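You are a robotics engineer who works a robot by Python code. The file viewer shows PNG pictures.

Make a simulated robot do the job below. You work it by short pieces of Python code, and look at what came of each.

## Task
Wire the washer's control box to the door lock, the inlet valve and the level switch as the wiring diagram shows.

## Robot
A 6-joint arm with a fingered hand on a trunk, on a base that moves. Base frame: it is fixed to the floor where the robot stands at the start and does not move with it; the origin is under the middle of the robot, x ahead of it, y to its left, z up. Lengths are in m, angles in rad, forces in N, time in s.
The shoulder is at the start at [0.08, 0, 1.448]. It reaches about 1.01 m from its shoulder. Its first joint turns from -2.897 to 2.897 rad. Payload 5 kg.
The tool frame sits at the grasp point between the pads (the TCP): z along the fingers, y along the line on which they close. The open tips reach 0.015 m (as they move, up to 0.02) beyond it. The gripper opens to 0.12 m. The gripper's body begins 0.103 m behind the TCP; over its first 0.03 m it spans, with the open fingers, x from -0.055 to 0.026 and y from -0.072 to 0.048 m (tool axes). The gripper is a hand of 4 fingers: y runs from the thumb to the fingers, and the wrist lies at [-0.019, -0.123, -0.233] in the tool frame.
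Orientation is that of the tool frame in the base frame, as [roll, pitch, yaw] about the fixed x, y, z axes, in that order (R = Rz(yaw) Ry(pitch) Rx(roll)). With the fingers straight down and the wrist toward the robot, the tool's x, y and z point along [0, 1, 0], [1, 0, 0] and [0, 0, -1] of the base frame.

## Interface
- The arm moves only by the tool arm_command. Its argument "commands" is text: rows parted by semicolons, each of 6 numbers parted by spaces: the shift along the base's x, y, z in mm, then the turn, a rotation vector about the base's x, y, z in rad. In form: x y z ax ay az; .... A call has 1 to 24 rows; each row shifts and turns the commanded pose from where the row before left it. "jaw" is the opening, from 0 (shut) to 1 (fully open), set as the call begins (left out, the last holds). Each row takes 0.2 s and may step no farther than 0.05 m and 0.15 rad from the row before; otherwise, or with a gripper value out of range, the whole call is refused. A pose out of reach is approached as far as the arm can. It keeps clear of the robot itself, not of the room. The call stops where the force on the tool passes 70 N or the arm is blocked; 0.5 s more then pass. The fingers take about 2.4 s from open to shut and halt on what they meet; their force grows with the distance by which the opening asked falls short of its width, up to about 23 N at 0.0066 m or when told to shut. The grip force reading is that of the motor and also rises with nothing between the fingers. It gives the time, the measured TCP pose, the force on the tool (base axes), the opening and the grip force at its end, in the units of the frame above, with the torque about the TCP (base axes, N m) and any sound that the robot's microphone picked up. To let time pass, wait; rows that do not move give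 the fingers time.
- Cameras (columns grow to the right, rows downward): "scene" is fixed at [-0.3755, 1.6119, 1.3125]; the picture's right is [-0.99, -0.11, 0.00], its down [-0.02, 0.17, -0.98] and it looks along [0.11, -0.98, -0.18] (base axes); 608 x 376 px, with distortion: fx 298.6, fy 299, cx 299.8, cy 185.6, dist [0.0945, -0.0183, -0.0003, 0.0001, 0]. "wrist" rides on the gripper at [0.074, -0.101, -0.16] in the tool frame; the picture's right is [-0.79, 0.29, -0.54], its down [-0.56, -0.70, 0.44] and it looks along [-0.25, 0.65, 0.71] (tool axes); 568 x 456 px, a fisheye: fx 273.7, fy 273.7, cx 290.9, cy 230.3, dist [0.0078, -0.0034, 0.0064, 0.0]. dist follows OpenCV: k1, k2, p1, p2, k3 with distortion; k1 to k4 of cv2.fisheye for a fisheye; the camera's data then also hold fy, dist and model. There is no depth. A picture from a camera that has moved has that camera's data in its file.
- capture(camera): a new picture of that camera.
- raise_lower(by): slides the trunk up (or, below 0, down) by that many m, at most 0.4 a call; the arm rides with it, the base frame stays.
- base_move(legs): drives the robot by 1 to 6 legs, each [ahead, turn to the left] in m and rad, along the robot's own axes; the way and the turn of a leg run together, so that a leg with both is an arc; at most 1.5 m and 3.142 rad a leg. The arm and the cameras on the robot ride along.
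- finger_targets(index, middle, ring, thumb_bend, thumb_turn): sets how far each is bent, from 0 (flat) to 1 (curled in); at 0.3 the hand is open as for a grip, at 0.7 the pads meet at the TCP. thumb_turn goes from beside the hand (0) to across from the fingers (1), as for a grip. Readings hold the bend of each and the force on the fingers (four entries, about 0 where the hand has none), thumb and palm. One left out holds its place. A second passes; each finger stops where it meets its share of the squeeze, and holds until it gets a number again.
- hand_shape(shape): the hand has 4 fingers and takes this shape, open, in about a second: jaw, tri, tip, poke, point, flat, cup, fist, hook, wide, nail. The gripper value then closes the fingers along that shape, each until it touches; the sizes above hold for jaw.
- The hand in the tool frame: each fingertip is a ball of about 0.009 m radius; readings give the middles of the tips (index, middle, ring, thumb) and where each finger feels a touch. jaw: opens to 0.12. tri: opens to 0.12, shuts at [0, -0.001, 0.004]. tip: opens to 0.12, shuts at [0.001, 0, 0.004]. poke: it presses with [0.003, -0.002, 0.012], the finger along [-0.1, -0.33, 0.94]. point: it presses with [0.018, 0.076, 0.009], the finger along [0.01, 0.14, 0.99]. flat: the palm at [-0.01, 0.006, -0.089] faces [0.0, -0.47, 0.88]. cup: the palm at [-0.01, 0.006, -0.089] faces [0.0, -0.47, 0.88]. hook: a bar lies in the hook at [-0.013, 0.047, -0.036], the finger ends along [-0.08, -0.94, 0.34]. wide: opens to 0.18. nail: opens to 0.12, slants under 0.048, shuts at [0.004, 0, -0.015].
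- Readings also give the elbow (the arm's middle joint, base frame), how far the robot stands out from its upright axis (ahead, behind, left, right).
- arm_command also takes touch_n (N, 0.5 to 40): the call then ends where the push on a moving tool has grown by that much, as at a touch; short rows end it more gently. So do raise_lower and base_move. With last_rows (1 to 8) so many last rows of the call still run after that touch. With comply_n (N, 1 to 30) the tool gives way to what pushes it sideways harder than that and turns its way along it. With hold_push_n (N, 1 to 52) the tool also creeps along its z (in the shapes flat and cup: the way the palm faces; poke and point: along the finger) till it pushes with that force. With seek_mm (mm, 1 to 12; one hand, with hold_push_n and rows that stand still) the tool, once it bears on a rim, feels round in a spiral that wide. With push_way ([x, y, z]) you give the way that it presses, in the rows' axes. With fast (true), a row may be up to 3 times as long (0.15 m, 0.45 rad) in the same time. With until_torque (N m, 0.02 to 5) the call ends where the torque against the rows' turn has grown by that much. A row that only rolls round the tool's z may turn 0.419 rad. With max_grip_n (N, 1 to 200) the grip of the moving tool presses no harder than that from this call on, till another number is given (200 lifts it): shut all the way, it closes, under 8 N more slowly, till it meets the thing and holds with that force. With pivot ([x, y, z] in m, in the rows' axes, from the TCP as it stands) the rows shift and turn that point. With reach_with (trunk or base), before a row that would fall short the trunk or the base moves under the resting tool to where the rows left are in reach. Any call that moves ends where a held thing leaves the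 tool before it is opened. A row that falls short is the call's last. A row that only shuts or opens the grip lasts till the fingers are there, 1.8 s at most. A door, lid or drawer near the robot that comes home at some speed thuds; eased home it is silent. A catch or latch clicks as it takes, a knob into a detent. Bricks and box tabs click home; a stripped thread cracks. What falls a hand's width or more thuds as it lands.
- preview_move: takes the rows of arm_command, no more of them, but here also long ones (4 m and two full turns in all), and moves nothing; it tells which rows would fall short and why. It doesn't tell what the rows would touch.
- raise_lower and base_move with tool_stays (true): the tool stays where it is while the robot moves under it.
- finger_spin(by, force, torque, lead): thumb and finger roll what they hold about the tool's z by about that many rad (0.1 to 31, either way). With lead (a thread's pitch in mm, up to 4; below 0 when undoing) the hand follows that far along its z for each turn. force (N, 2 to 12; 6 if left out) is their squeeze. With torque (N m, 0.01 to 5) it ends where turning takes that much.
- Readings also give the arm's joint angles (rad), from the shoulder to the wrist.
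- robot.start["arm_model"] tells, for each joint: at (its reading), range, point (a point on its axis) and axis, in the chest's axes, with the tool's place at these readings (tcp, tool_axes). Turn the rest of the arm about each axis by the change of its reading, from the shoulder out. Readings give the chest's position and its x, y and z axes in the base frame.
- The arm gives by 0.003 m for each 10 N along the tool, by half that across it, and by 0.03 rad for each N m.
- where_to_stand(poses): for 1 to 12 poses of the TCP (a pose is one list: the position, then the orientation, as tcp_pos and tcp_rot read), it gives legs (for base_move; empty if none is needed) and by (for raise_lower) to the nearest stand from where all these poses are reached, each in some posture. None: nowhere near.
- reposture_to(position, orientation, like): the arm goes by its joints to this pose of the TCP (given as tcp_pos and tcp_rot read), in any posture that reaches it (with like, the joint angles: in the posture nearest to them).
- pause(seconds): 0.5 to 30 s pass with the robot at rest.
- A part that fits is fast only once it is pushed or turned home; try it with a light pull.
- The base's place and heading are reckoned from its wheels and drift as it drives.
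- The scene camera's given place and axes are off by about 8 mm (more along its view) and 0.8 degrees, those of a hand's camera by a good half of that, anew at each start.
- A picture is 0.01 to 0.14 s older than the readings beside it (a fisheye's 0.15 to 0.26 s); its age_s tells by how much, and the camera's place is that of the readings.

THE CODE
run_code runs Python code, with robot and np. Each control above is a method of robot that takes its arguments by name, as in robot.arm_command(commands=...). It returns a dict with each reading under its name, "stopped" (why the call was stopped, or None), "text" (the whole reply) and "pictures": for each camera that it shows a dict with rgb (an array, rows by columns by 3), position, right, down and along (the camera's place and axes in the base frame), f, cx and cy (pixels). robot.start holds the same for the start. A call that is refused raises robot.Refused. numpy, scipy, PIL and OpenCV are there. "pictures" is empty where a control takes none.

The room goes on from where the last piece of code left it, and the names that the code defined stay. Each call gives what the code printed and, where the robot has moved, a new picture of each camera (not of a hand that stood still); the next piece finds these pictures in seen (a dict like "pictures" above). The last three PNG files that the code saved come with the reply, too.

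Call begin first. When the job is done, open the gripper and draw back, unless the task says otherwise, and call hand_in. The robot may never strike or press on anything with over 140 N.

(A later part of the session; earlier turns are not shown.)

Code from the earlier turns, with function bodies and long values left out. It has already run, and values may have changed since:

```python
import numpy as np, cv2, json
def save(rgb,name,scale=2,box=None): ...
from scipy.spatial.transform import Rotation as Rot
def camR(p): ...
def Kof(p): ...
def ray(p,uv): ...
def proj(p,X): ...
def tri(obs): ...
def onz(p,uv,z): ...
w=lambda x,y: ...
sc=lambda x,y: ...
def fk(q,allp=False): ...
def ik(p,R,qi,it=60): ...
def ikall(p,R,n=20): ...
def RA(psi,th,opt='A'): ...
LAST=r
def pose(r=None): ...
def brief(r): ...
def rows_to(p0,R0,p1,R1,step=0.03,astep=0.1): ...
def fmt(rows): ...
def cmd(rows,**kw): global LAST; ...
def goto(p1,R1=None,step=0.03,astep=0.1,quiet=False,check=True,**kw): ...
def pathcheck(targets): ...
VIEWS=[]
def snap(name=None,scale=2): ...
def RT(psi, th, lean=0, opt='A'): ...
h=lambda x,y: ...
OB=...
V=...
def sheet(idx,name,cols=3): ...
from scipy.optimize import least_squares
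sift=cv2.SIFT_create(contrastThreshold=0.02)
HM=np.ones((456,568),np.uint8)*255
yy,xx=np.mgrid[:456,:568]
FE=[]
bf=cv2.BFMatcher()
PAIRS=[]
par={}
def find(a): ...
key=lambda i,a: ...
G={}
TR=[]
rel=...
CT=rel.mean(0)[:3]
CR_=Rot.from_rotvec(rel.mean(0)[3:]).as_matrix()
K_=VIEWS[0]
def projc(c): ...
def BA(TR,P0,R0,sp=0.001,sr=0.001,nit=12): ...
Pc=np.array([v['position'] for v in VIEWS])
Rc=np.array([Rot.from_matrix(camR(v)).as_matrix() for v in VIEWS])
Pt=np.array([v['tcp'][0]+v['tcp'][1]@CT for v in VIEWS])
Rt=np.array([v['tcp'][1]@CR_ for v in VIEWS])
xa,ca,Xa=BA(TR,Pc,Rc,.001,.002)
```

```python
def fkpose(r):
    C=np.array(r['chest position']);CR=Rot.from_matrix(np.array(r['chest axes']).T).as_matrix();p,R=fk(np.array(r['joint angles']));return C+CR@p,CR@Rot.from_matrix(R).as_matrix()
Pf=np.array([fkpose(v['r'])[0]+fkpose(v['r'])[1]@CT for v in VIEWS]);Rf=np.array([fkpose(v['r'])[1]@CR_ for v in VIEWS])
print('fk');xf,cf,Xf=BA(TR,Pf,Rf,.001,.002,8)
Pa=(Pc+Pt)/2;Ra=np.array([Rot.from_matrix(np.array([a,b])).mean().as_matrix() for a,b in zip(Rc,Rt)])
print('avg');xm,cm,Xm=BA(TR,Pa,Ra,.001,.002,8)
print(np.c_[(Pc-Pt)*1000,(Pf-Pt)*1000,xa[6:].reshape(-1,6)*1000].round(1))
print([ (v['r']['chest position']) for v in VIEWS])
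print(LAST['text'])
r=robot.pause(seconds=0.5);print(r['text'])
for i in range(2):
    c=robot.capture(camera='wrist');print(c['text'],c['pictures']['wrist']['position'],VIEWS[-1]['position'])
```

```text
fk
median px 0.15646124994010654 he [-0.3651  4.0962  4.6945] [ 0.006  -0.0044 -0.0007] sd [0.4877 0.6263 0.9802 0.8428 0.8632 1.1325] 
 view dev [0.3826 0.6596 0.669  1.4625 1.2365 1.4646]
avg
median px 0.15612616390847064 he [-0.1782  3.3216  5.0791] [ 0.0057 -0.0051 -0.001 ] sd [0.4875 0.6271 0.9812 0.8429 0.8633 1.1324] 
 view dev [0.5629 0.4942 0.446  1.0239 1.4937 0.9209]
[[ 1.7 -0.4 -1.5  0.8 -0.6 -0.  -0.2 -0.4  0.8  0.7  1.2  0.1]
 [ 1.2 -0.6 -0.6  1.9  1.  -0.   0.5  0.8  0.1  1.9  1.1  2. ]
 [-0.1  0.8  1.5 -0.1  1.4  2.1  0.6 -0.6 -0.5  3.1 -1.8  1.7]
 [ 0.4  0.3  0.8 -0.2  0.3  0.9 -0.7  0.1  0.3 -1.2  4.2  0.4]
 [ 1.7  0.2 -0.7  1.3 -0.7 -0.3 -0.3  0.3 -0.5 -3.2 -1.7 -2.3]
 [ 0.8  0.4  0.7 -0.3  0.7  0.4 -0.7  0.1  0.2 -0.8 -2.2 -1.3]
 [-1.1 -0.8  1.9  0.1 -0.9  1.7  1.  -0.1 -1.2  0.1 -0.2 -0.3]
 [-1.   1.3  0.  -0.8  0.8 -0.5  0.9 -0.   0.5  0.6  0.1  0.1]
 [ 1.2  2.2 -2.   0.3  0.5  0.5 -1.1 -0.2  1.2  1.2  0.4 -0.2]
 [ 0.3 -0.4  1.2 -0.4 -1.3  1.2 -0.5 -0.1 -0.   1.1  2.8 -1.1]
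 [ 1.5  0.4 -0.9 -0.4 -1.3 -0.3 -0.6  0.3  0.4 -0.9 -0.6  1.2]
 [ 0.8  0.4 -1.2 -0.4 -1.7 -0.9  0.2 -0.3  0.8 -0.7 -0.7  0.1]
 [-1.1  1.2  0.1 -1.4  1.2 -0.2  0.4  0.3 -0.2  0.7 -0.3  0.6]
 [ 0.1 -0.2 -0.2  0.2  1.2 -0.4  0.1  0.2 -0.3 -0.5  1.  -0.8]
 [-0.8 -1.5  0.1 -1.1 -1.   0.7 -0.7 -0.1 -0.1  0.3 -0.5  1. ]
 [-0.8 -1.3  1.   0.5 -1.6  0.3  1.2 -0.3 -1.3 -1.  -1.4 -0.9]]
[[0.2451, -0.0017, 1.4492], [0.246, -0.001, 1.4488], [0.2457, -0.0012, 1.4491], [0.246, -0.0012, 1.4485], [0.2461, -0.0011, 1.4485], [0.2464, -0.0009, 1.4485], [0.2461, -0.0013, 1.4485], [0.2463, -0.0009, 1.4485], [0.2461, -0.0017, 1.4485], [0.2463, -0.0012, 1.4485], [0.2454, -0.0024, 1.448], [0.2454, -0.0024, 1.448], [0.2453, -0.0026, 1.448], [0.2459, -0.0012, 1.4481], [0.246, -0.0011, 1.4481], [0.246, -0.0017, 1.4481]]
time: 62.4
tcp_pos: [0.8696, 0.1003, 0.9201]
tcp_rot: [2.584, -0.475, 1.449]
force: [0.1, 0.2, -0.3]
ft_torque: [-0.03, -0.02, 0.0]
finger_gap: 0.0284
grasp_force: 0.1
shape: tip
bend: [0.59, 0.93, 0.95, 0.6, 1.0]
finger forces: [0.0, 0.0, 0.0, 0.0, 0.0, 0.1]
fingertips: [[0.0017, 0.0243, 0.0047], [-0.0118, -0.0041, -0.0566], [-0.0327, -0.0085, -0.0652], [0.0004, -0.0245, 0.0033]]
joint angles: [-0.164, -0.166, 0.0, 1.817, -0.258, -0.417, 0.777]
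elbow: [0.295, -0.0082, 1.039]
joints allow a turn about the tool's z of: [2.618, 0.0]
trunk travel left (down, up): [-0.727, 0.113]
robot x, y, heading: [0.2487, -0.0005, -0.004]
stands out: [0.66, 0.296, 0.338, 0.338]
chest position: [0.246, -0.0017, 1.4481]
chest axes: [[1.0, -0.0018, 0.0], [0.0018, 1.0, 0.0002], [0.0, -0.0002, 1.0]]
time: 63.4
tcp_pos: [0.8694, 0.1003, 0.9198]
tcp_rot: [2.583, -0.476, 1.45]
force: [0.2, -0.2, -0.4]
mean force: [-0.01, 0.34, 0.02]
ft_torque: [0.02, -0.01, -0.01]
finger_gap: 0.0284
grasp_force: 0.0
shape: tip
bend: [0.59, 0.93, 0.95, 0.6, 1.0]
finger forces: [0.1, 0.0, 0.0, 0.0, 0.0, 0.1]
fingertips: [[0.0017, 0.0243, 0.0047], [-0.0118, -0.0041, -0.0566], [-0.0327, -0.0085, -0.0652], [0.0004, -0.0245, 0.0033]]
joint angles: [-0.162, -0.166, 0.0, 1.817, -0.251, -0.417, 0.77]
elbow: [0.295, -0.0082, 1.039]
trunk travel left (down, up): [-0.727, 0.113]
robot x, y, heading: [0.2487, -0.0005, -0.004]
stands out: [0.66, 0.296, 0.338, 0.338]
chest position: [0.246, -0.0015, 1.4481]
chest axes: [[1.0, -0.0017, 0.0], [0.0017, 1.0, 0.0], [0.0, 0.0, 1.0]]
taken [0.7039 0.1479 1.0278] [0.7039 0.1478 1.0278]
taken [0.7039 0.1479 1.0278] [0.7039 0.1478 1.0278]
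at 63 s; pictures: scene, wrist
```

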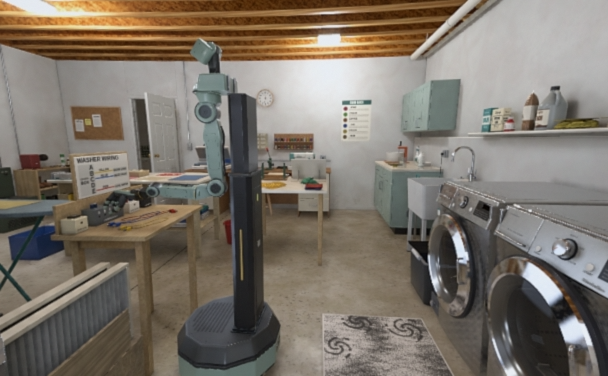

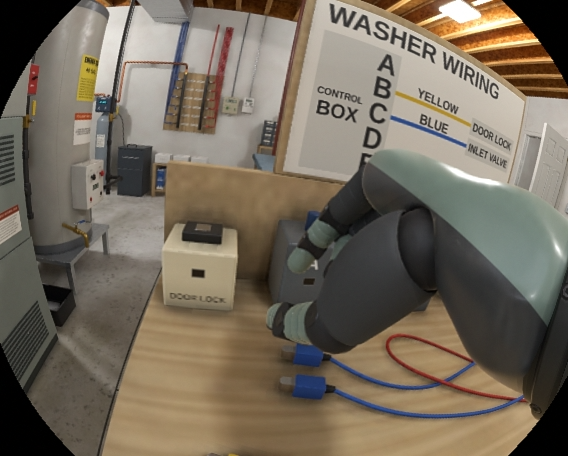

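```python
Pa=(Pc+Pt+Pf)/3;Ra=np.array([Rot.from_matrix(np.array([a,b,c])).mean().as_matrix() for a,b,c in zip(Rc,Rt,Rf)])
xm,cm,Xm=BA(TR,Pa,Ra,.0005,.0012,10)
HE=xm[:6].copy()
CT2=CT+CR_@HE[:3];CR2=CR_@Rot.from_rotvec(HE[3:]).as_matrix()
print('cam in tool',CT2)
def setcam(v,P,R):
    if 'raw' not in v: v['raw']=(v['position'].copy(),camR(v).copy())
    v['position']=P;v['right'],v['down'],v['along']=R.T
    Rt_=R@CR2.T;v['tool']=(P-Rt_@CT2,Rt_)
for v,P,R in zip(VIEWS,*cm): setcam(v,P,R)
# map descriptors
MAPD=[];MAPX=[]
look=[{(round(p[0],2),round(p[1],2)):n for n,p in enumerate(f[0])} for f in FE]
for X,(X0,g) in zip(Xm,TR):
    e=[np.linalg.norm(proj(VIEWS[i],X)-(u,v)) for i,u,v in g]
    if np.mean(e)<0.45:
        for i,u,v in g: MAPD.append(FE[i][1][look[i][(u,v)]]);MAPX.append(X)
MAPD=np.array(MAPD);MAPX=np.array(MAPX);print(len(MAPX))
def ortho(v,O,U,Vv,nu,nv,res):
    a,b=np.meshgrid((np.arange(nu)-(nu-1)/2)*res,(np.arange(nv)-(nv-1)/2)*res)
    X=np.array(O)+a[...,None]*np.array(U)+b[...,None]*np.array(Vv)
    uv=proj(v,X.reshape(-1,3)).reshape(nv,nu,2).astype(np.float32)
    return cv2.remap(v['rgb'],uv[...,0],uv[...,1],cv2.INTER_CUBIC)
for k,o in OB.items(): print(k,tri([(VIEWS[i],uv) for i,uv in o.items()]))
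S={'lock':{4:h(299,436),6:h(458,407),7:h(441,639),14:h(89,498),15:h(397,547)},
'B':{3:h(252,412),4:h(526,538),8:h(435,605),14:h(335,532),9:(713.5-568,425)},
'C':{3:h(310,441),4:h(578,559),8:h(471,532),14:h(411,540),9:(733-568,380)},
'E':{3:h(428,496),8:h(529,417),14:h(564,551),9:(773-568,297),10:(1280-1136,429),13:(1266-1136,715-456)},
'inlet':{2:h(326,436),3:h(598,569),9:(823-568,202),10:(1343-1136,292),11:(139,874-456),12:(704-568,715-456),13:(1386-1136,729-456)},
'level':{2:h(530,530),11:(209,730-456),12:(834-568,727-456)}}
SK={}
for k,o in S.items():
    X,e=tri([(VIEWS[i],np.array(uv)) for i,uv in o.items()]);SK[k]=X;print(k,X,np.abs(e).max())
def sockpanel(vs,name,keys=None,res=0.0002,n=140,dx=0):
    rows=[]
    for k in keys or SK:
        row=[]
        for i in (vs[k] if isinstance(vs,dict) else vs):
            im=ortho(VIEWS[i],SK[k]+[dx,0,0],[0,-1,0],[0,0,-1],n,n,res).astype(float)
            lo,hi=np.percentile(im,[1,90]);im=np.clip((im-lo)/(hi-lo+1)*200+20,0,255).astype(np.uint8)
            c=n//2;im[c,::3]=(0,255,0);im[::3,c]=(0,255,0)
            cv2.putText(im,k+str(i),(2,12),0,.45,(255,255,0),1);row.append(im)
        rows.append(row)
    m=max(map(len,rows))
    save(np.vstack([np.hstack(r_+[np.zeros((n,n,3),np.uint8)]*(m-len(r_))) for r_ in rows]),name,1.4)
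sockpanel({k:list(o) for k,o in S.items()},'so.png')
```

```text
median px 0.1562660890107216 he [-0.2394  3.5992  4.9714] [ 0.0057 -0.005  -0.0009] sd [0.2549 0.3242 0.5078 0.5175 0.5062 0.637 ] 
 view dev [0.4171 0.413  0.4249 1.0709 1.2366 1.0128]
cam in tool [ 0.0709 -0.1    -0.154 ]
5235
lock (array([0.9572, 0.1787, 0.8703]), [array([ 0., -0.]), array([-0.,  0.])])
A (array([0.962 , 0.0581, 0.8697]), [array([-0.1,  0.2]), array([ 0.1, -0.1])])
B (array([0.9623, 0.016 , 0.8703]), [array([-0.1,  0.2]), array([ 0. , -0.1]), array([ 0.1, -0.1])])
C (array([ 0.9636, -0.0262,  0.8701]), [array([-0.1,  0. ]), array([ 0.2, -0.1]), array([-0.1,  0.1])])
D (array([ 0.9655, -0.0681,  0.8697]), [array([0. , 0.2]), array([-0.2,  0. ]), array([ 0.2, -0.1])])
E (array([ 0.9681, -0.1101,  0.8689]), [array([-0.1,  0.2]), array([ 0.1, -0.2])])
inlet (array([ 0.9722, -0.2458,  0.8691]), [array([-0.1,  0.2]), array([ 0.1, -0.2])])
lockBR (array([0.9575, 0.1395, 0.8249]), [array([ 0.2, -0.3]), array([-0.1,  0.3])])
boxBL (array([0.9655, 0.0876, 0.8203]), [array([ 0.2, -0.5]), array([-0.2,  0.5])])
boxBR (array([ 0.9719, -0.1393,  0.8209]), [array([-0.,  0.]), array([ 0., -0.])])
boxTL (array([0.9638, 0.0868, 0.913 ]), [array([ 0.1, -0.2]), array([-0.1,  0.2])])
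boardTL (array([1.0315, 0.2345, 0.9697]), [array([ 0.3, -0.6]), array([-0.3,  0.6])])
diagBL (array([1.0314, 0.0952, 0.9766]), [array([-0.,  0.]), array([ 0., -0.])])
lock [0.9568 0.1785 0.8705] 0.4
B [0.9621 0.0156 0.8702] 0.7
C [ 0.9635 -0.0263  0.8701] 0.3
E [ 0.9662 -0.1103  0.8701] 1.3
inlet [ 0.972  -0.2464  0.8688] 0.9
level [ 0.9762 -0.3952  0.8701] 0.7
at 63 s; pictures: so.png
```

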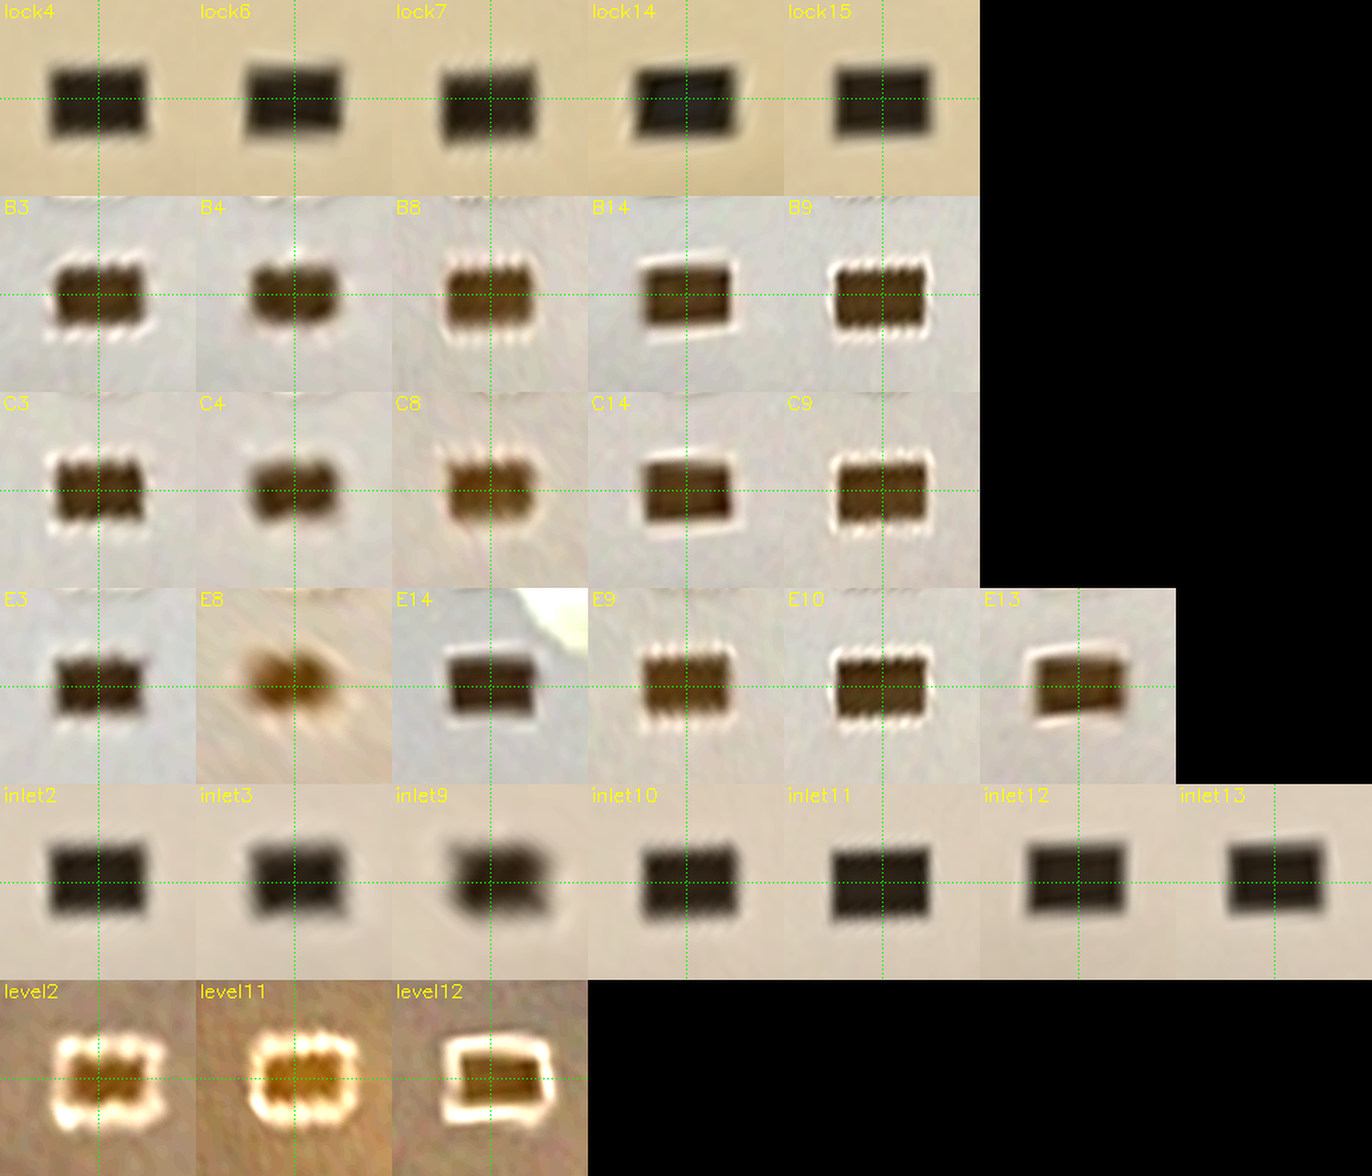

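```python
SK['level']=SK['level']+[0,-0.0011,0]
PSI=1.93
m=(Xm[:,0]>0.62)&(Xm[:,0]<0.95)&(Xm[:,1]>-.48)&(Xm[:,1]<.22)&(abs(Xm[:,2]-.82)<.03)
print(np.sort(Xm[m,2]))
def top(v,c,z,n=300,res=0.0004,grid=0.01):
    im=ortho(v,[c[0],c[1],z],[0,-1,0],[-1,0,0],n,n,res).copy()
    return im
ims=[top(VIEWS[i],(0.745,0.14),0.835) for i in [4,5,6]]+[top(VIEWS[i],(0.865,0.075),0.835) for i in [8,14,15]]
save(np.vstack([np.hstack(ims[:3]),np.hstack(ims[3:])]),'pl.png',1.5)
im=np.hstack([ortho(VIEWS[i],[0.82,-0.12,0.822],[0,-1,0],[-1,0,0],800,480,0.001) for i in [0]])
save(im,'tb.png',1.6)
```

```text
[0.8123 0.8165 0.8183 0.8185 0.819  0.8195 0.8206 0.8219 0.822  0.8223
 0.8224 0.8241 0.825  0.8252 0.8271 0.8285 0.8289 0.8289]
at 63 s; pictures: pl.png, tb.png
```

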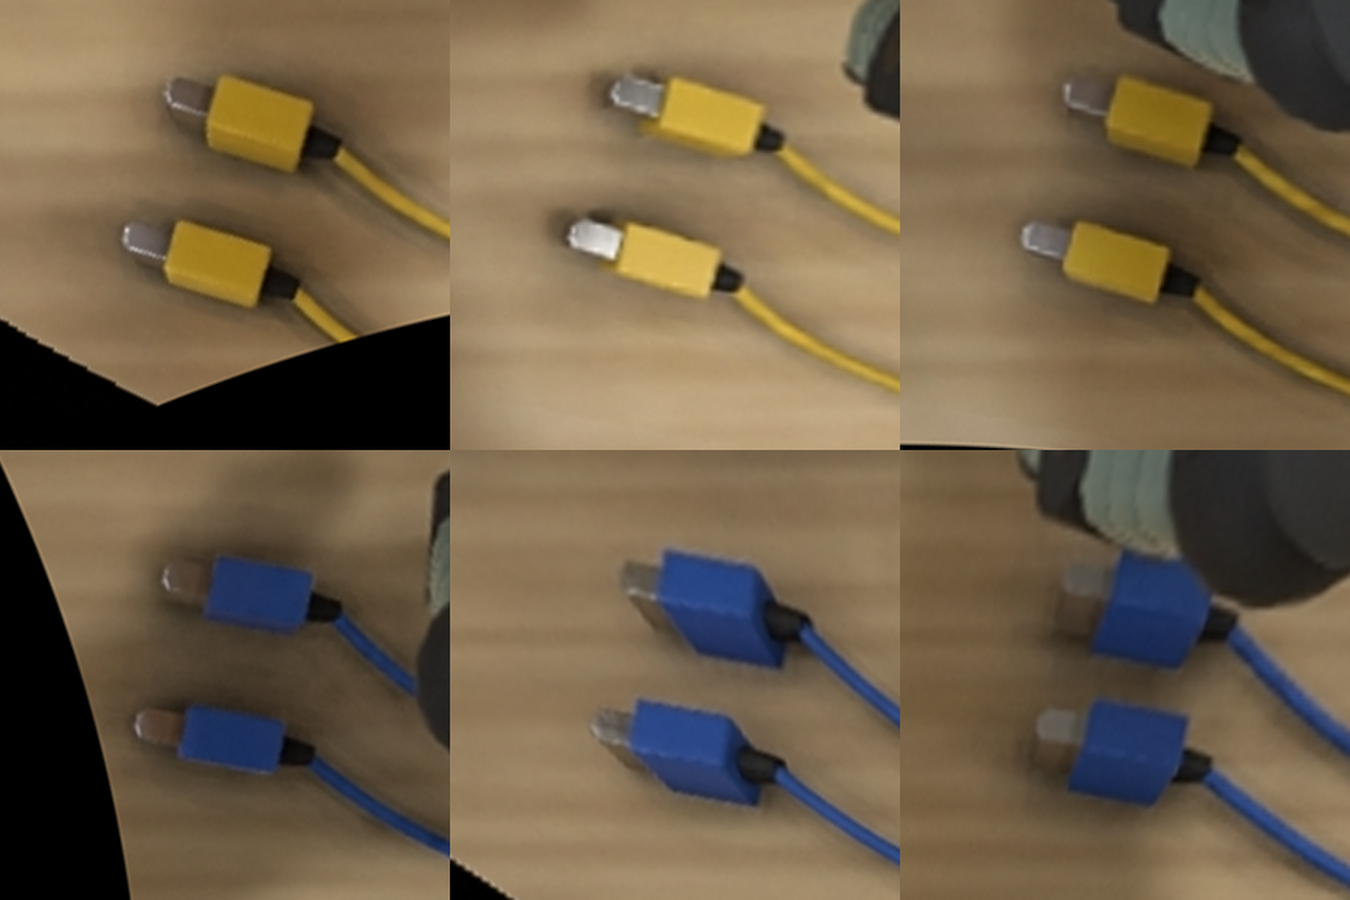

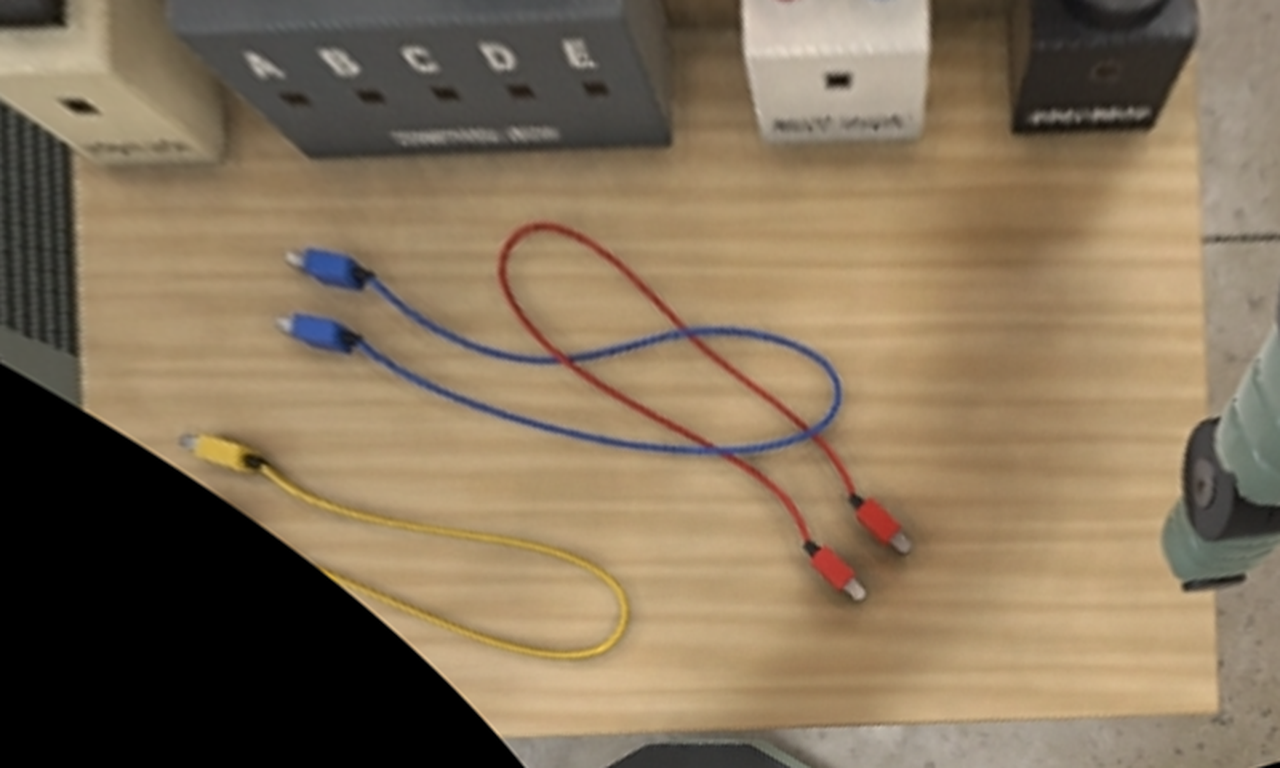

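```python
def est_tool(r,c=None):
    p,R=pose(r);pf,Rf_=fkpose(r)
    Ps=[p+R@CT,pf+Rf_@CT];Rs=[R@CR_,Rf_@CR_]
    if c is not None: Ps.append(c['position']);Rs.append(Rot.from_matrix(camR(c)).as_matrix())
    P=np.mean(Ps,0);R=Rot.from_matrix(np.array(Rs)).mean().as_matrix()
    return P+R@HE[:3],R@Rot.from_rotvec(HE[3:]).as_matrix()
def feats(v):
    g=cv2.cvtColor(v['rgb'],cv2.COLOR_RGB2GRAY)
    g2=cv2.resize(g,None,fx=2,fy=2,interpolation=cv2.INTER_CUBIC)
    k,d=sift.detectAndCompute(g2,cv2.resize(HM,None,fx=2,fy=2,interpolation=cv2.INTER_NEAREST))
    pts=(np.array([x.pt for x in k])-0.25+.5)/2-.5
    return pts,np.sqrt(d/d.sum(1,keepdims=True)).astype(np.float32),np.array([x.size for x in k])
def locate(v,P,R):
    pts,d,sz=feats(v);ms=bf.match(d,MAPD)
    ms=[m_ for m_ in ms if m_.distance<0.4 and sz[m_.queryIdx]<16]
    uv=pts[[m_.queryIdx for m_ in ms]];X=MAPX[[m_.trainIdx for m_ in ms]]
    e=np.linalg.norm(projc((X-P)@R)-uv,axis=1);ok=e<3;uv=uv[ok];X=X[ok]
    if ok.sum()<8: return P,R,(int(ok.sum()),)
    x=np.zeros(6)
    f=lambda x:projc((X-P-x[:3])@(Rot.from_rotvec(x[3:]).as_matrix()@R))-uv
    for it in range(5):
        n=np.linalg.norm(f(x),axis=1);wt=np.sqrt(1/(1+(n/0.5)**2))/0.5
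        x=least_squares(lambda x:np.r_[(f(x)*wt[:,None]).ravel(),x[:3]/.0005,x[3:]/.0012],x,x_scale=1e-3).x
    return P+x[:3],Rot.from_rotvec(x[3:]).as_matrix()@R,(int(ok.sum()),round(float(np.median(n)),2),np.round(x*1000,1))
def snap(name=None,scale=2,wait=0.5,quiet=False):
    global LAST
    if wait: LAST=robot.pause(seconds=wait)
    c=dict(robot.capture(camera='wrist')['pictures']['wrist']);c['tcp']=pose();c['r']=LAST
    P,R=est_tool(LAST,c);P,R,info=locate(c,P,R);setcam(c,P,R)
    VIEWS.append(c)
    if not quiet: print('view',len(VIEWS)-1,'tool',c['tool'][0],info)
    if name: save(c['rgb'],name+'.png',scale)
    return c
def zoom(v,X,half=0.03,n=400,up=(0,0,1)):
    # virtual pinhole view centred on X, upright
    X=np.array(X,float);d=X-v['position'];d/=np.linalg.norm(d);rt=np.cross(d,up);rt/=np.linalg.norm(rt);dn=np.cross(d,rt)
    im=ortho(v,X,rt,dn,n,n,2*half/n).copy()
    def pj(Y):
        Y=np.array(Y,float).reshape(-1,3)-v['position'];D=np.linalg.norm(X-v['position']);t=D/(Y@d)
        return np.c_[(Y@rt)*t,(Y@dn)*t]/(2*half/n)+(n-1)/2
    return im,pj
V=[((0.80,0.10,0.90),RT(70,20,35)),((0.78,-0.36,0.90),RT(80,10,40)),((0.72,0.10,0.875),RA(10,45))]
pathcheck(V)
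for p_,R_ in V: print('cam',p_+R_@CT2,'wrist',p_+R_@np.array([-0.019,-0.123,-0.233]))
```

```text
to [0.8 0.1 0.9] q [-0.22 -0.34  1.84 -0.77 -0.23  1.3 ] worst 0.0001 min|q5| 0.23 elbow [ 0.23 -0.02  1.05]
  to [ 0.78 -0.36  0.9 ] q [ 1.08  0.18  1.31  1.38 -1.11 -1.31] worst 0.0001 min|q5| 0.16 elbow [ 0.38 -0.1   1.05]
  to [0.72  0.1   0.875] q [-0.77 -0.26  1.89 -0.96 -1.48  2.46] worst 0.0001 min|q5| 0.28 elbow [ 0.28 -0.05  1.04]
cam [0.6301 0.1473 0.9873] wrist [0.5561 0.0504 0.9886]
cam [ 0.6049 -0.3002  0.9671] wrist [ 0.534  -0.3969  0.9888]
cam [0.6448 0.1882 1.0341] wrist [0.5232 0.1902 1.0263]
at 63 s; pictures: none, as the robot has not moved
```

```python
V=[((0.80,0.08,0.92),RA(70,30)),((0.72,0.10,0.88),RA(10,45)),((0.76,-0.1,0.93),RA(60,30)),((0.76,-0.34,0.92),RA(80,20)),((0.78,-0.36,0.90),RT(80,10,40))]
pathcheck(V)
ims=[]
for i,(p_,R_) in enumerate(V):
    goto(p_,R_,quiet=True)
    if i in (1,3,4):
        v=snap()
        for X in ([(0.725,0.153,0.828),(0.765,0.142,0.828)] if i==1 else [(0.705,-0.245,0.828),(0.735,-0.272,0.828)]):
            ims.append(zoom(v,X,0.03,450)[0])
save(np.vstack([np.hstack(ims[0::2]),np.hstack(ims[1::2])]),'pl.png',1)
```

```text
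to [0.8  0.08 0.92] q [ 0.   -0.15  2.04  0.19 -1.11  0.51] worst 0.0 min|q5| 0.47 elbow [ 0.3  -0.    1.04]
  to [0.72 0.1  0.88] q [-0.77 -0.26  1.9  -0.96 -1.48  2.45] worst 0.0 min|q5| 0.94 elbow [ 0.28 -0.05  1.04]
  to [ 0.76 -0.1   0.93] q [ 0.53 -0.17  2.09  0.44 -1.24  0.18] worst 0.0001 min|q5| 0.88 elbow [0.3  0.01 1.04]
  to [ 0.76 -0.34  0.92] q [ 0.95  0.34  1.51  0.66 -1.55 -0.57] worst 0.0 min|q5| 1.28 elbow [ 0.43 -0.14  1.08]
  to [ 0.78 -0.36  0.9 ] q [ 1.08  0.18  1.31  1.38 -1.11 -1.31] worst 0.0 min|q5| 1.11 elbow [ 0.38 -0.1   1.05]
time: 66.1
tcp_pos: [0.7752, 0.085, 0.909]
tcp_rot: [3.1, -0.6, 0.932]
force: [0.5, 0.4, -0.5]
ft_torque: [0.0, 0.0, 0.02]
finger_gap: 0.0284
grasp_force: 0.1
shape: tip
bend: [0.59, 0.93, 0.95, 0.6, 1.0]
finger forces: [0.1, 0.0, 0.0, 0.0, 0.0, 0.0]
fingertips: [[0.0017, 0.0243, 0.0047], [-0.0118, -0.0041, -0.0566], [-0.0327, -0.0085, -0.0652], [0.0004, -0.0245, 0.0033]]
joint angles: [-0.19, -0.288, 0.0, 2.086, -0.211, -0.942, 1.094]
elbow: [0.2458, -0.0181, 1.0481]
out of reach, approached as far as the arm can: row 4 (row 4: the arm would meet the robot's body; short by 0.006 m and 0.07 rad)
joints allow a turn about the tool's z of: [1.396, 0.0]
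trunk travel left (down, up): [-0.727, 0.113]
robot x, y, heading: [0.2487, -0.0005, -0.004]
stands out: [0.568, 0.296, 0.338, 0.338]
chest position: [0.2463, -0.0014, 1.4481]
chest axes: [[1.0, -0.0018, -0.0002], [0.0018, 1.0, 0.0], [0.0002, 0.0, 1.0]]
Traceback (most recent call last):
  File "code18", line 6, in <module>
    goto(p_,R_,quiet=True)
    ~~~~^^^^^^^^^^^^^^^^^^
  File "code6", line 30, in goto
    if check and (r['stopped'] or e>0.01 or ea>0.05): print(r['text']);raise RuntimeError('move short')
                                                                       ^^^^^^^^^^^^^^^^^^^^^^^^^^^^^^^^
RuntimeError: move short
at 66 s; pictures: scene, wrist
```

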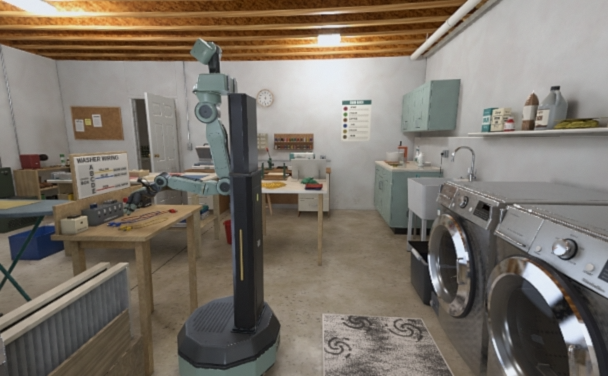

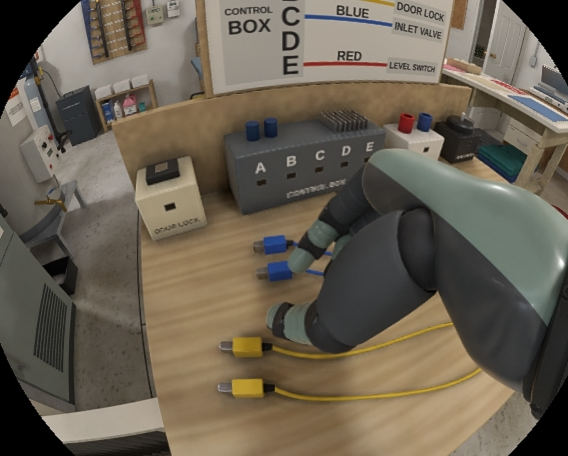

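```python
v=snap()
ims=[zoom(v,X,0.03,450)[0] for X in [(0.725,0.153,0.828),(0.765,0.142,0.828)]]
V=[((0.82,0.0,0.93),RA(60,30)),((0.76,-0.34,0.92),RA(80,20)),((0.78,-0.36,0.90),RT(80,10,40))]
pathcheck(V)
for i,(p_,R_) in enumerate(V):
    goto(p_,R_,quiet=True)
    if i in (1,2):
        v=snap()
        for X in [(0.705,-0.245,0.828),(0.735,-0.272,0.828)]:
            ims.append(zoom(v,X,0.03,450)[0])
save(np.vstack([np.hstack(ims[0::2]),np.hstack(ims[1::2])]),'pl.png',1)
```

```text
view 16 tool [0.7749 0.0851 0.9089] (289, 0.21, array([-0. , -0.3, -0.2, -0.2, -0.6,  0.4]))
  to [0.82 0.   0.93] q [ 0.16 -0.11  2.04  0.18 -1.14  0.53] worst 0.0 min|q5| 0.95 elbow [ 0.32 -0.    1.04]
  to [ 0.76 -0.34  0.92] q [ 0.95  0.34  1.51  0.66 -1.55 -0.57] worst 0.0 min|q5| 1.17 elbow [ 0.43 -0.14  1.08]
  to [ 0.78 -0.36  0.9 ] q [ 1.09  0.18  1.31  1.38 -1.11 -1.31] worst 0.0 min|q5| 1.11 elbow [ 0.38 -0.1   1.05]
view 17 tool [ 0.7636 -0.3403  0.9204] (155, 0.21, array([-0. ,  0.3, -0.1, -0.2, -1.1, -0.4]))
view 18 tool [ 0.7791 -0.3586  0.9009] (447, 0.23, array([-0.8,  0.2, -0. , -0.4, -1. , -2. ]))
at 74 s; pictures: scene, wrist, pl.png
```

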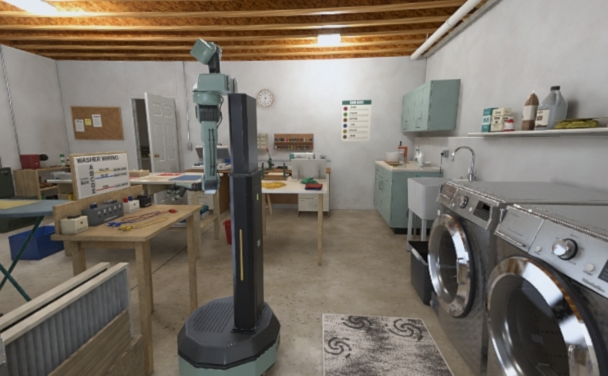

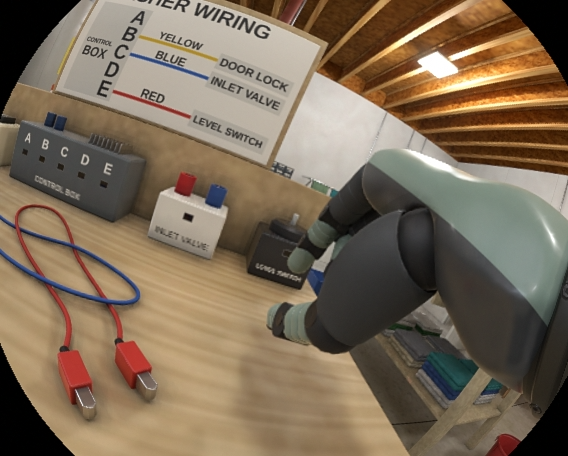

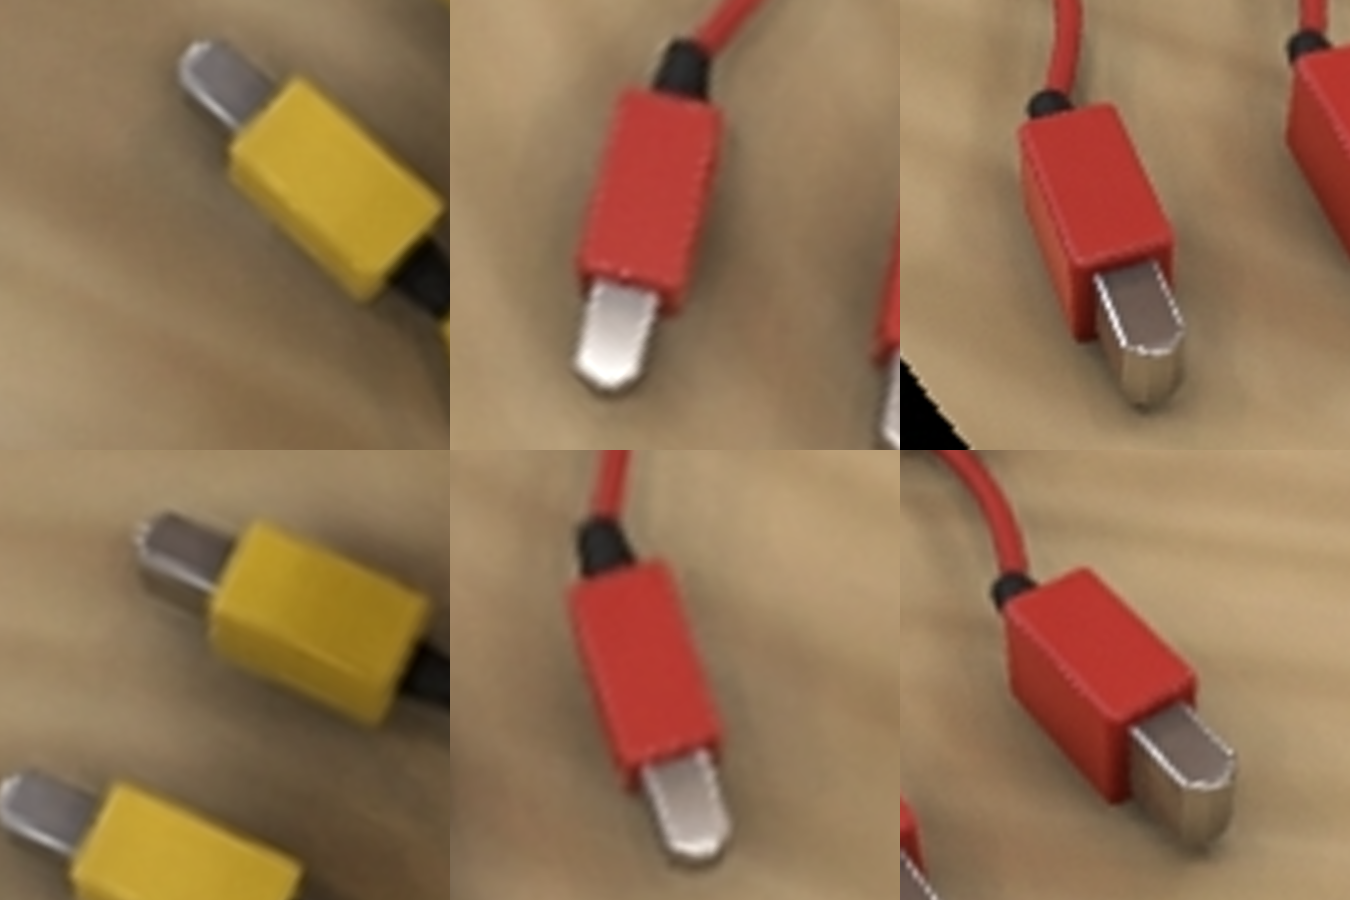

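```python
import itertools
def boxpts(c,R,dims):
    return np.array([c+R@(np.array(s_)*dims/2) for s_ in itertools.product([-1,1],repeat=3)])
EDG=[(a,b) for a in range(8) for b in range(a+1,8) if bin(a^b).count('1')==1]
def colscore(im,col):
    f=im.astype(float);r_,g,b=f[...,0],f[...,1],f[...,2];s_=r_+g+b+20
    if col=='red': return (r_-1.0*g-0.0*b)/s_
    if col=='blue': return (b-r_)/s_
    if col=='yellow': return (g-b)/s_
THR={'red':0.25,'blue':0.08,'yellow':0.28}
def contour_pts(v,X,col,half=0.03,n=300):
    im,pj=zoom(v,X,half,n);m=(colscore(cv2.GaussianBlur(im,(0,0),1.5),col)>THR[col]).astype(np.uint8)
    m=cv2.morphologyEx(m,cv2.MORPH_OPEN,np.ones((9,9),np.uint8))
    nl,lab,st,ce=cv2.connectedComponentsWithStats(m)
    k=1+np.argmax(st[1:,4]/(1+(np.linalg.norm(ce[1:]-n/2,axis=1)/30)**2))
    cs,_=cv2.findContours((lab==k).astype(np.uint8),cv2.RETR_EXTERNAL,cv2.CHAIN_APPROX_NONE)
    return im,pj,max(cs,key=len)[:,0,:].astype(float)[::3]
def hulld(P,pts):
    hl=cv2.convexHull(P.astype(np.float32),returnPoints=False)[:,0];H=P[hl];c=H.mean(0)
    e=np.roll(H,-1,0)-H;nn=np.c_[e[:,1],-e[:,0]];nn/=np.linalg.norm(nn,axis=1)[:,None]+1e-12
    nn*=np.sign(((H-c)*nn).sum(1))[:,None]
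    return ((pts[:,None,:]-H[None])*nn[None]).sum(2).max(1)
def drawbox(im,pj,P,col=(0,255,0)):
    uv=pj(P)
    for a,b in EDG: cv2.line(im,tuple((uv[a]*16).astype(int)),tuple((uv[b]*16).astype(int)),col,1,cv2.LINE_AA,4)
Rz=lambda a:Rot.from_euler('z',a,degrees=True).as_matrix()
PL={'y1':('yellow',[0.726,0.149],78,[4,5,6,16]),'y2':('yellow',[0.765,0.138],78,[4,5,6,16]),'b1':('blue',[0.844,0.072],80,[4,5,8,14,15,16]),'b2':('blue',[0.885,0.065],80,[4,5,8,14,16]),'r1':('red',[0.700,-0.241],-135,[0,17,18]),'r2':('red',[0.731,-0.269],-135,[0,2,17,18])}
FIT={};ims=[]
for k,(col,xy,ps,vs) in PL.items():
    X0=np.r_[xy,0.829];D=[contour_pts(VIEWS[i],X0,col) for i in vs]
    def f(x):
        P=boxpts(x[:3],Rz(x[3]),x[4:7]);return np.concatenate([hulld(pj(P),c) for im,pj,c in D])
    o=least_squares(f,np.r_[X0,ps,.026,.014,.017],loss='soft_l1',f_scale=1.5,x_scale=[1e-3]*3+[1]+[1e-3]*3)
    print(k,o.x,np.median(np.abs(o.fun)));FIT[k]=o.x
    im,pj,c=D[-1];drawbox(im,pj,boxpts(o.x[:3],Rz(o.x[3]),o.x[4:7]))
    drawbox(im,pj,boxpts(o.x[:3]+Rz(o.x[3])@[0.02,0,0],Rz(o.x[3]),np.array([.014,.009,.013])),(255,0,255));ims.append(im)
save(np.vstack([np.hstack(ims[:3]),np.hstack(ims[3:])]),'pl.png',1.6)
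```

```text
Traceback (most recent call last):
  File "code20", line 31, in <module>
    X0=np.r_[xy,0.829];D=[contour_pts(VIEWS[i],X0,col) for i in vs]
                          ~~~~~~~~~~~^^^^^^^^^^^^^^^^^
  File "code20", line 16, in contour_pts
    k=1+np.argmax(st[1:,4]/(1+(np.linalg.norm(ce[1:]-n/2,axis=1)/30)**2))
        ~~~~~~~~~^^^^^^^^^^^^^^^^^^^^^^^^^^^^^^^^^^^^^^^^^^^^^^^^^^^^^^^^
ValueError: attempt to get argmax of an empty sequence
at 74 s; pictures: none, as the robot has not moved
```

```python
def colscore(im,col):
    f=im.astype(float);r_,g,b=f[...,0],f[...,1],f[...,2];s_=r_+g+b+20
    if col=='red': return (r_-g)/s_
    if col=='blue': return (b-r_)/s_
    if col=='yellow': return (0.7*g+0.3*r_-b)/s_
def contour_pts(v,X,col,half=0.03,n=300):
    im,pj=zoom(v,X,half,n);sc_=colscore(cv2.GaussianBlur(im,(0,0),1.5),col)
    hi=np.percentile(sc_[n//2-30:n//2+30,n//2-30:n//2+30],50);lo=np.median(sc_)
    m=(sc_>(hi+lo)/2).astype(np.uint8)
    m=cv2.morphologyEx(m,cv2.MORPH_OPEN,np.ones((9,9),np.uint8))
    nl,lab,st,ce=cv2.connectedComponentsWithStats(m)
    k=1+np.argmax(st[1:,4]/(1+(np.linalg.norm(ce[1:]-n/2,axis=1)/30)**2))
    cs,_=cv2.findContours((lab==k).astype(np.uint8),cv2.RETR_EXTERNAL,cv2.CHAIN_APPROX_NONE)
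    return im,pj,max(cs,key=len)[:,0,:].astype(float)[::3]
FIT={};ims=[]
for k,(col,xy,ps,vs) in PL.items():
    X0=np.r_[xy,0.829];D=[contour_pts(VIEWS[i],X0,col) for i in vs]
    def f(x):
        P=boxpts(x[:3],Rz(x[3]),x[4:7]);return np.concatenate([hulld(pj(P),c) for im,pj,c in D])
    o=least_squares(f,np.r_[X0,ps,.026,.014,.017],loss='soft_l1',f_scale=1.5,x_scale=[1e-3]*3+[1]+[1e-3]*3)
    print(k,o.x,np.median(np.abs(o.fun)));FIT[k]=o.x
    im,pj,c=D[-1];drawbox(im,pj,boxpts(o.x[:3],Rz(o.x[3]),o.x[4:7]))
    drawbox(im,pj,boxpts(o.x[:3]+Rz(o.x[3])@[0.02,0,0],Rz(o.x[3]),np.array([.014,.009,.013])),(255,0,255));ims.append(im)
save(np.vstack([np.hstack(ims[:3]),np.hstack(ims[3:])]),'pl.png',1.6)
```

```text
y1 [  0.7242   0.137    0.8402 104.1062   0.0337   0.0482  -0.    ] 13.494402509622379
y2 [ 0.7747  0.1301  0.8282 74.5281  0.0295  0.0199  0.0105] 3.5162557448783005
b1 [ 0.848   0.0726  0.8293 79.4703  0.0247  0.0128  0.0163] 1.0557283308612586
b2 [ 0.8872  0.0653  0.8293 79.7254  0.0249  0.0128  0.0156] 1.2903237739719793
r1 [   0.7044   -0.2402    0.8299 -134.3636    0.0248    0.0137    0.0115] 1.4528577698759202
r2 [   0.733    -0.2683    0.8286 -134.8846    0.024     0.013     0.0158] 1.2992916701636439
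at 74 s; pictures: pl.png
```

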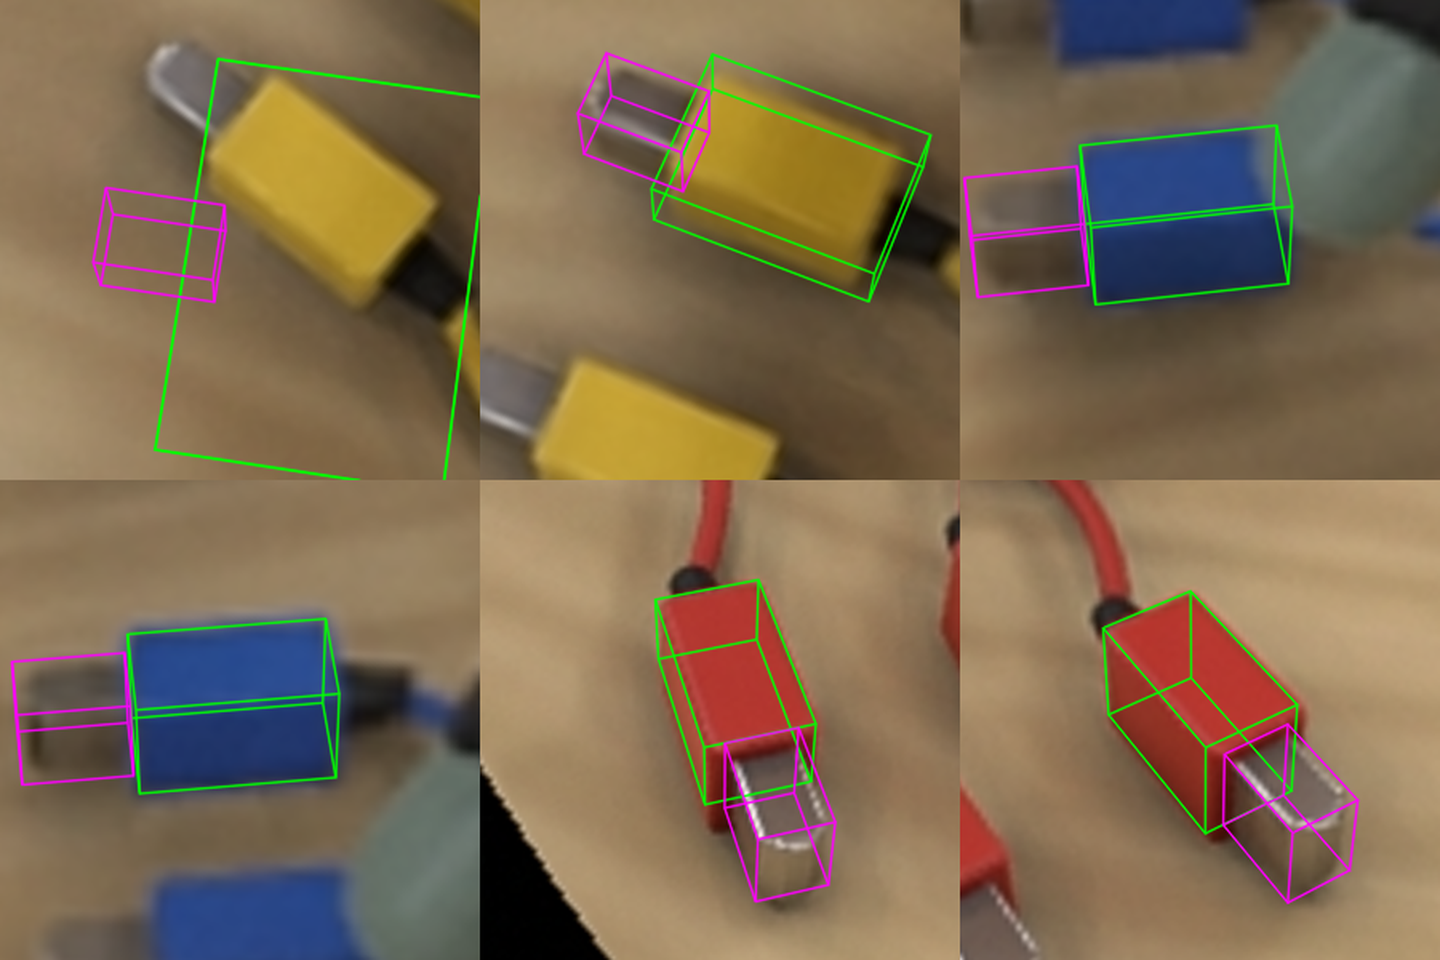

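```python
ims=[]
for i in [4,5,6,16]:
    im,pj,c=contour_pts(VIEWS[i],[0.726,0.149,0.829],'yellow')
    sc_=colscore(im,'yellow');g=np.clip(sc_*600,0,255).astype(np.uint8)
    for q_ in c: cv2.circle(im,tuple(q_.astype(int)),1,(0,255,0))
    ims.append(np.vstack([im,np.dstack([g]*3)]))
save(np.hstack(ims),'m.png',1)
```

```text
at 74 s; pictures: m.png
```

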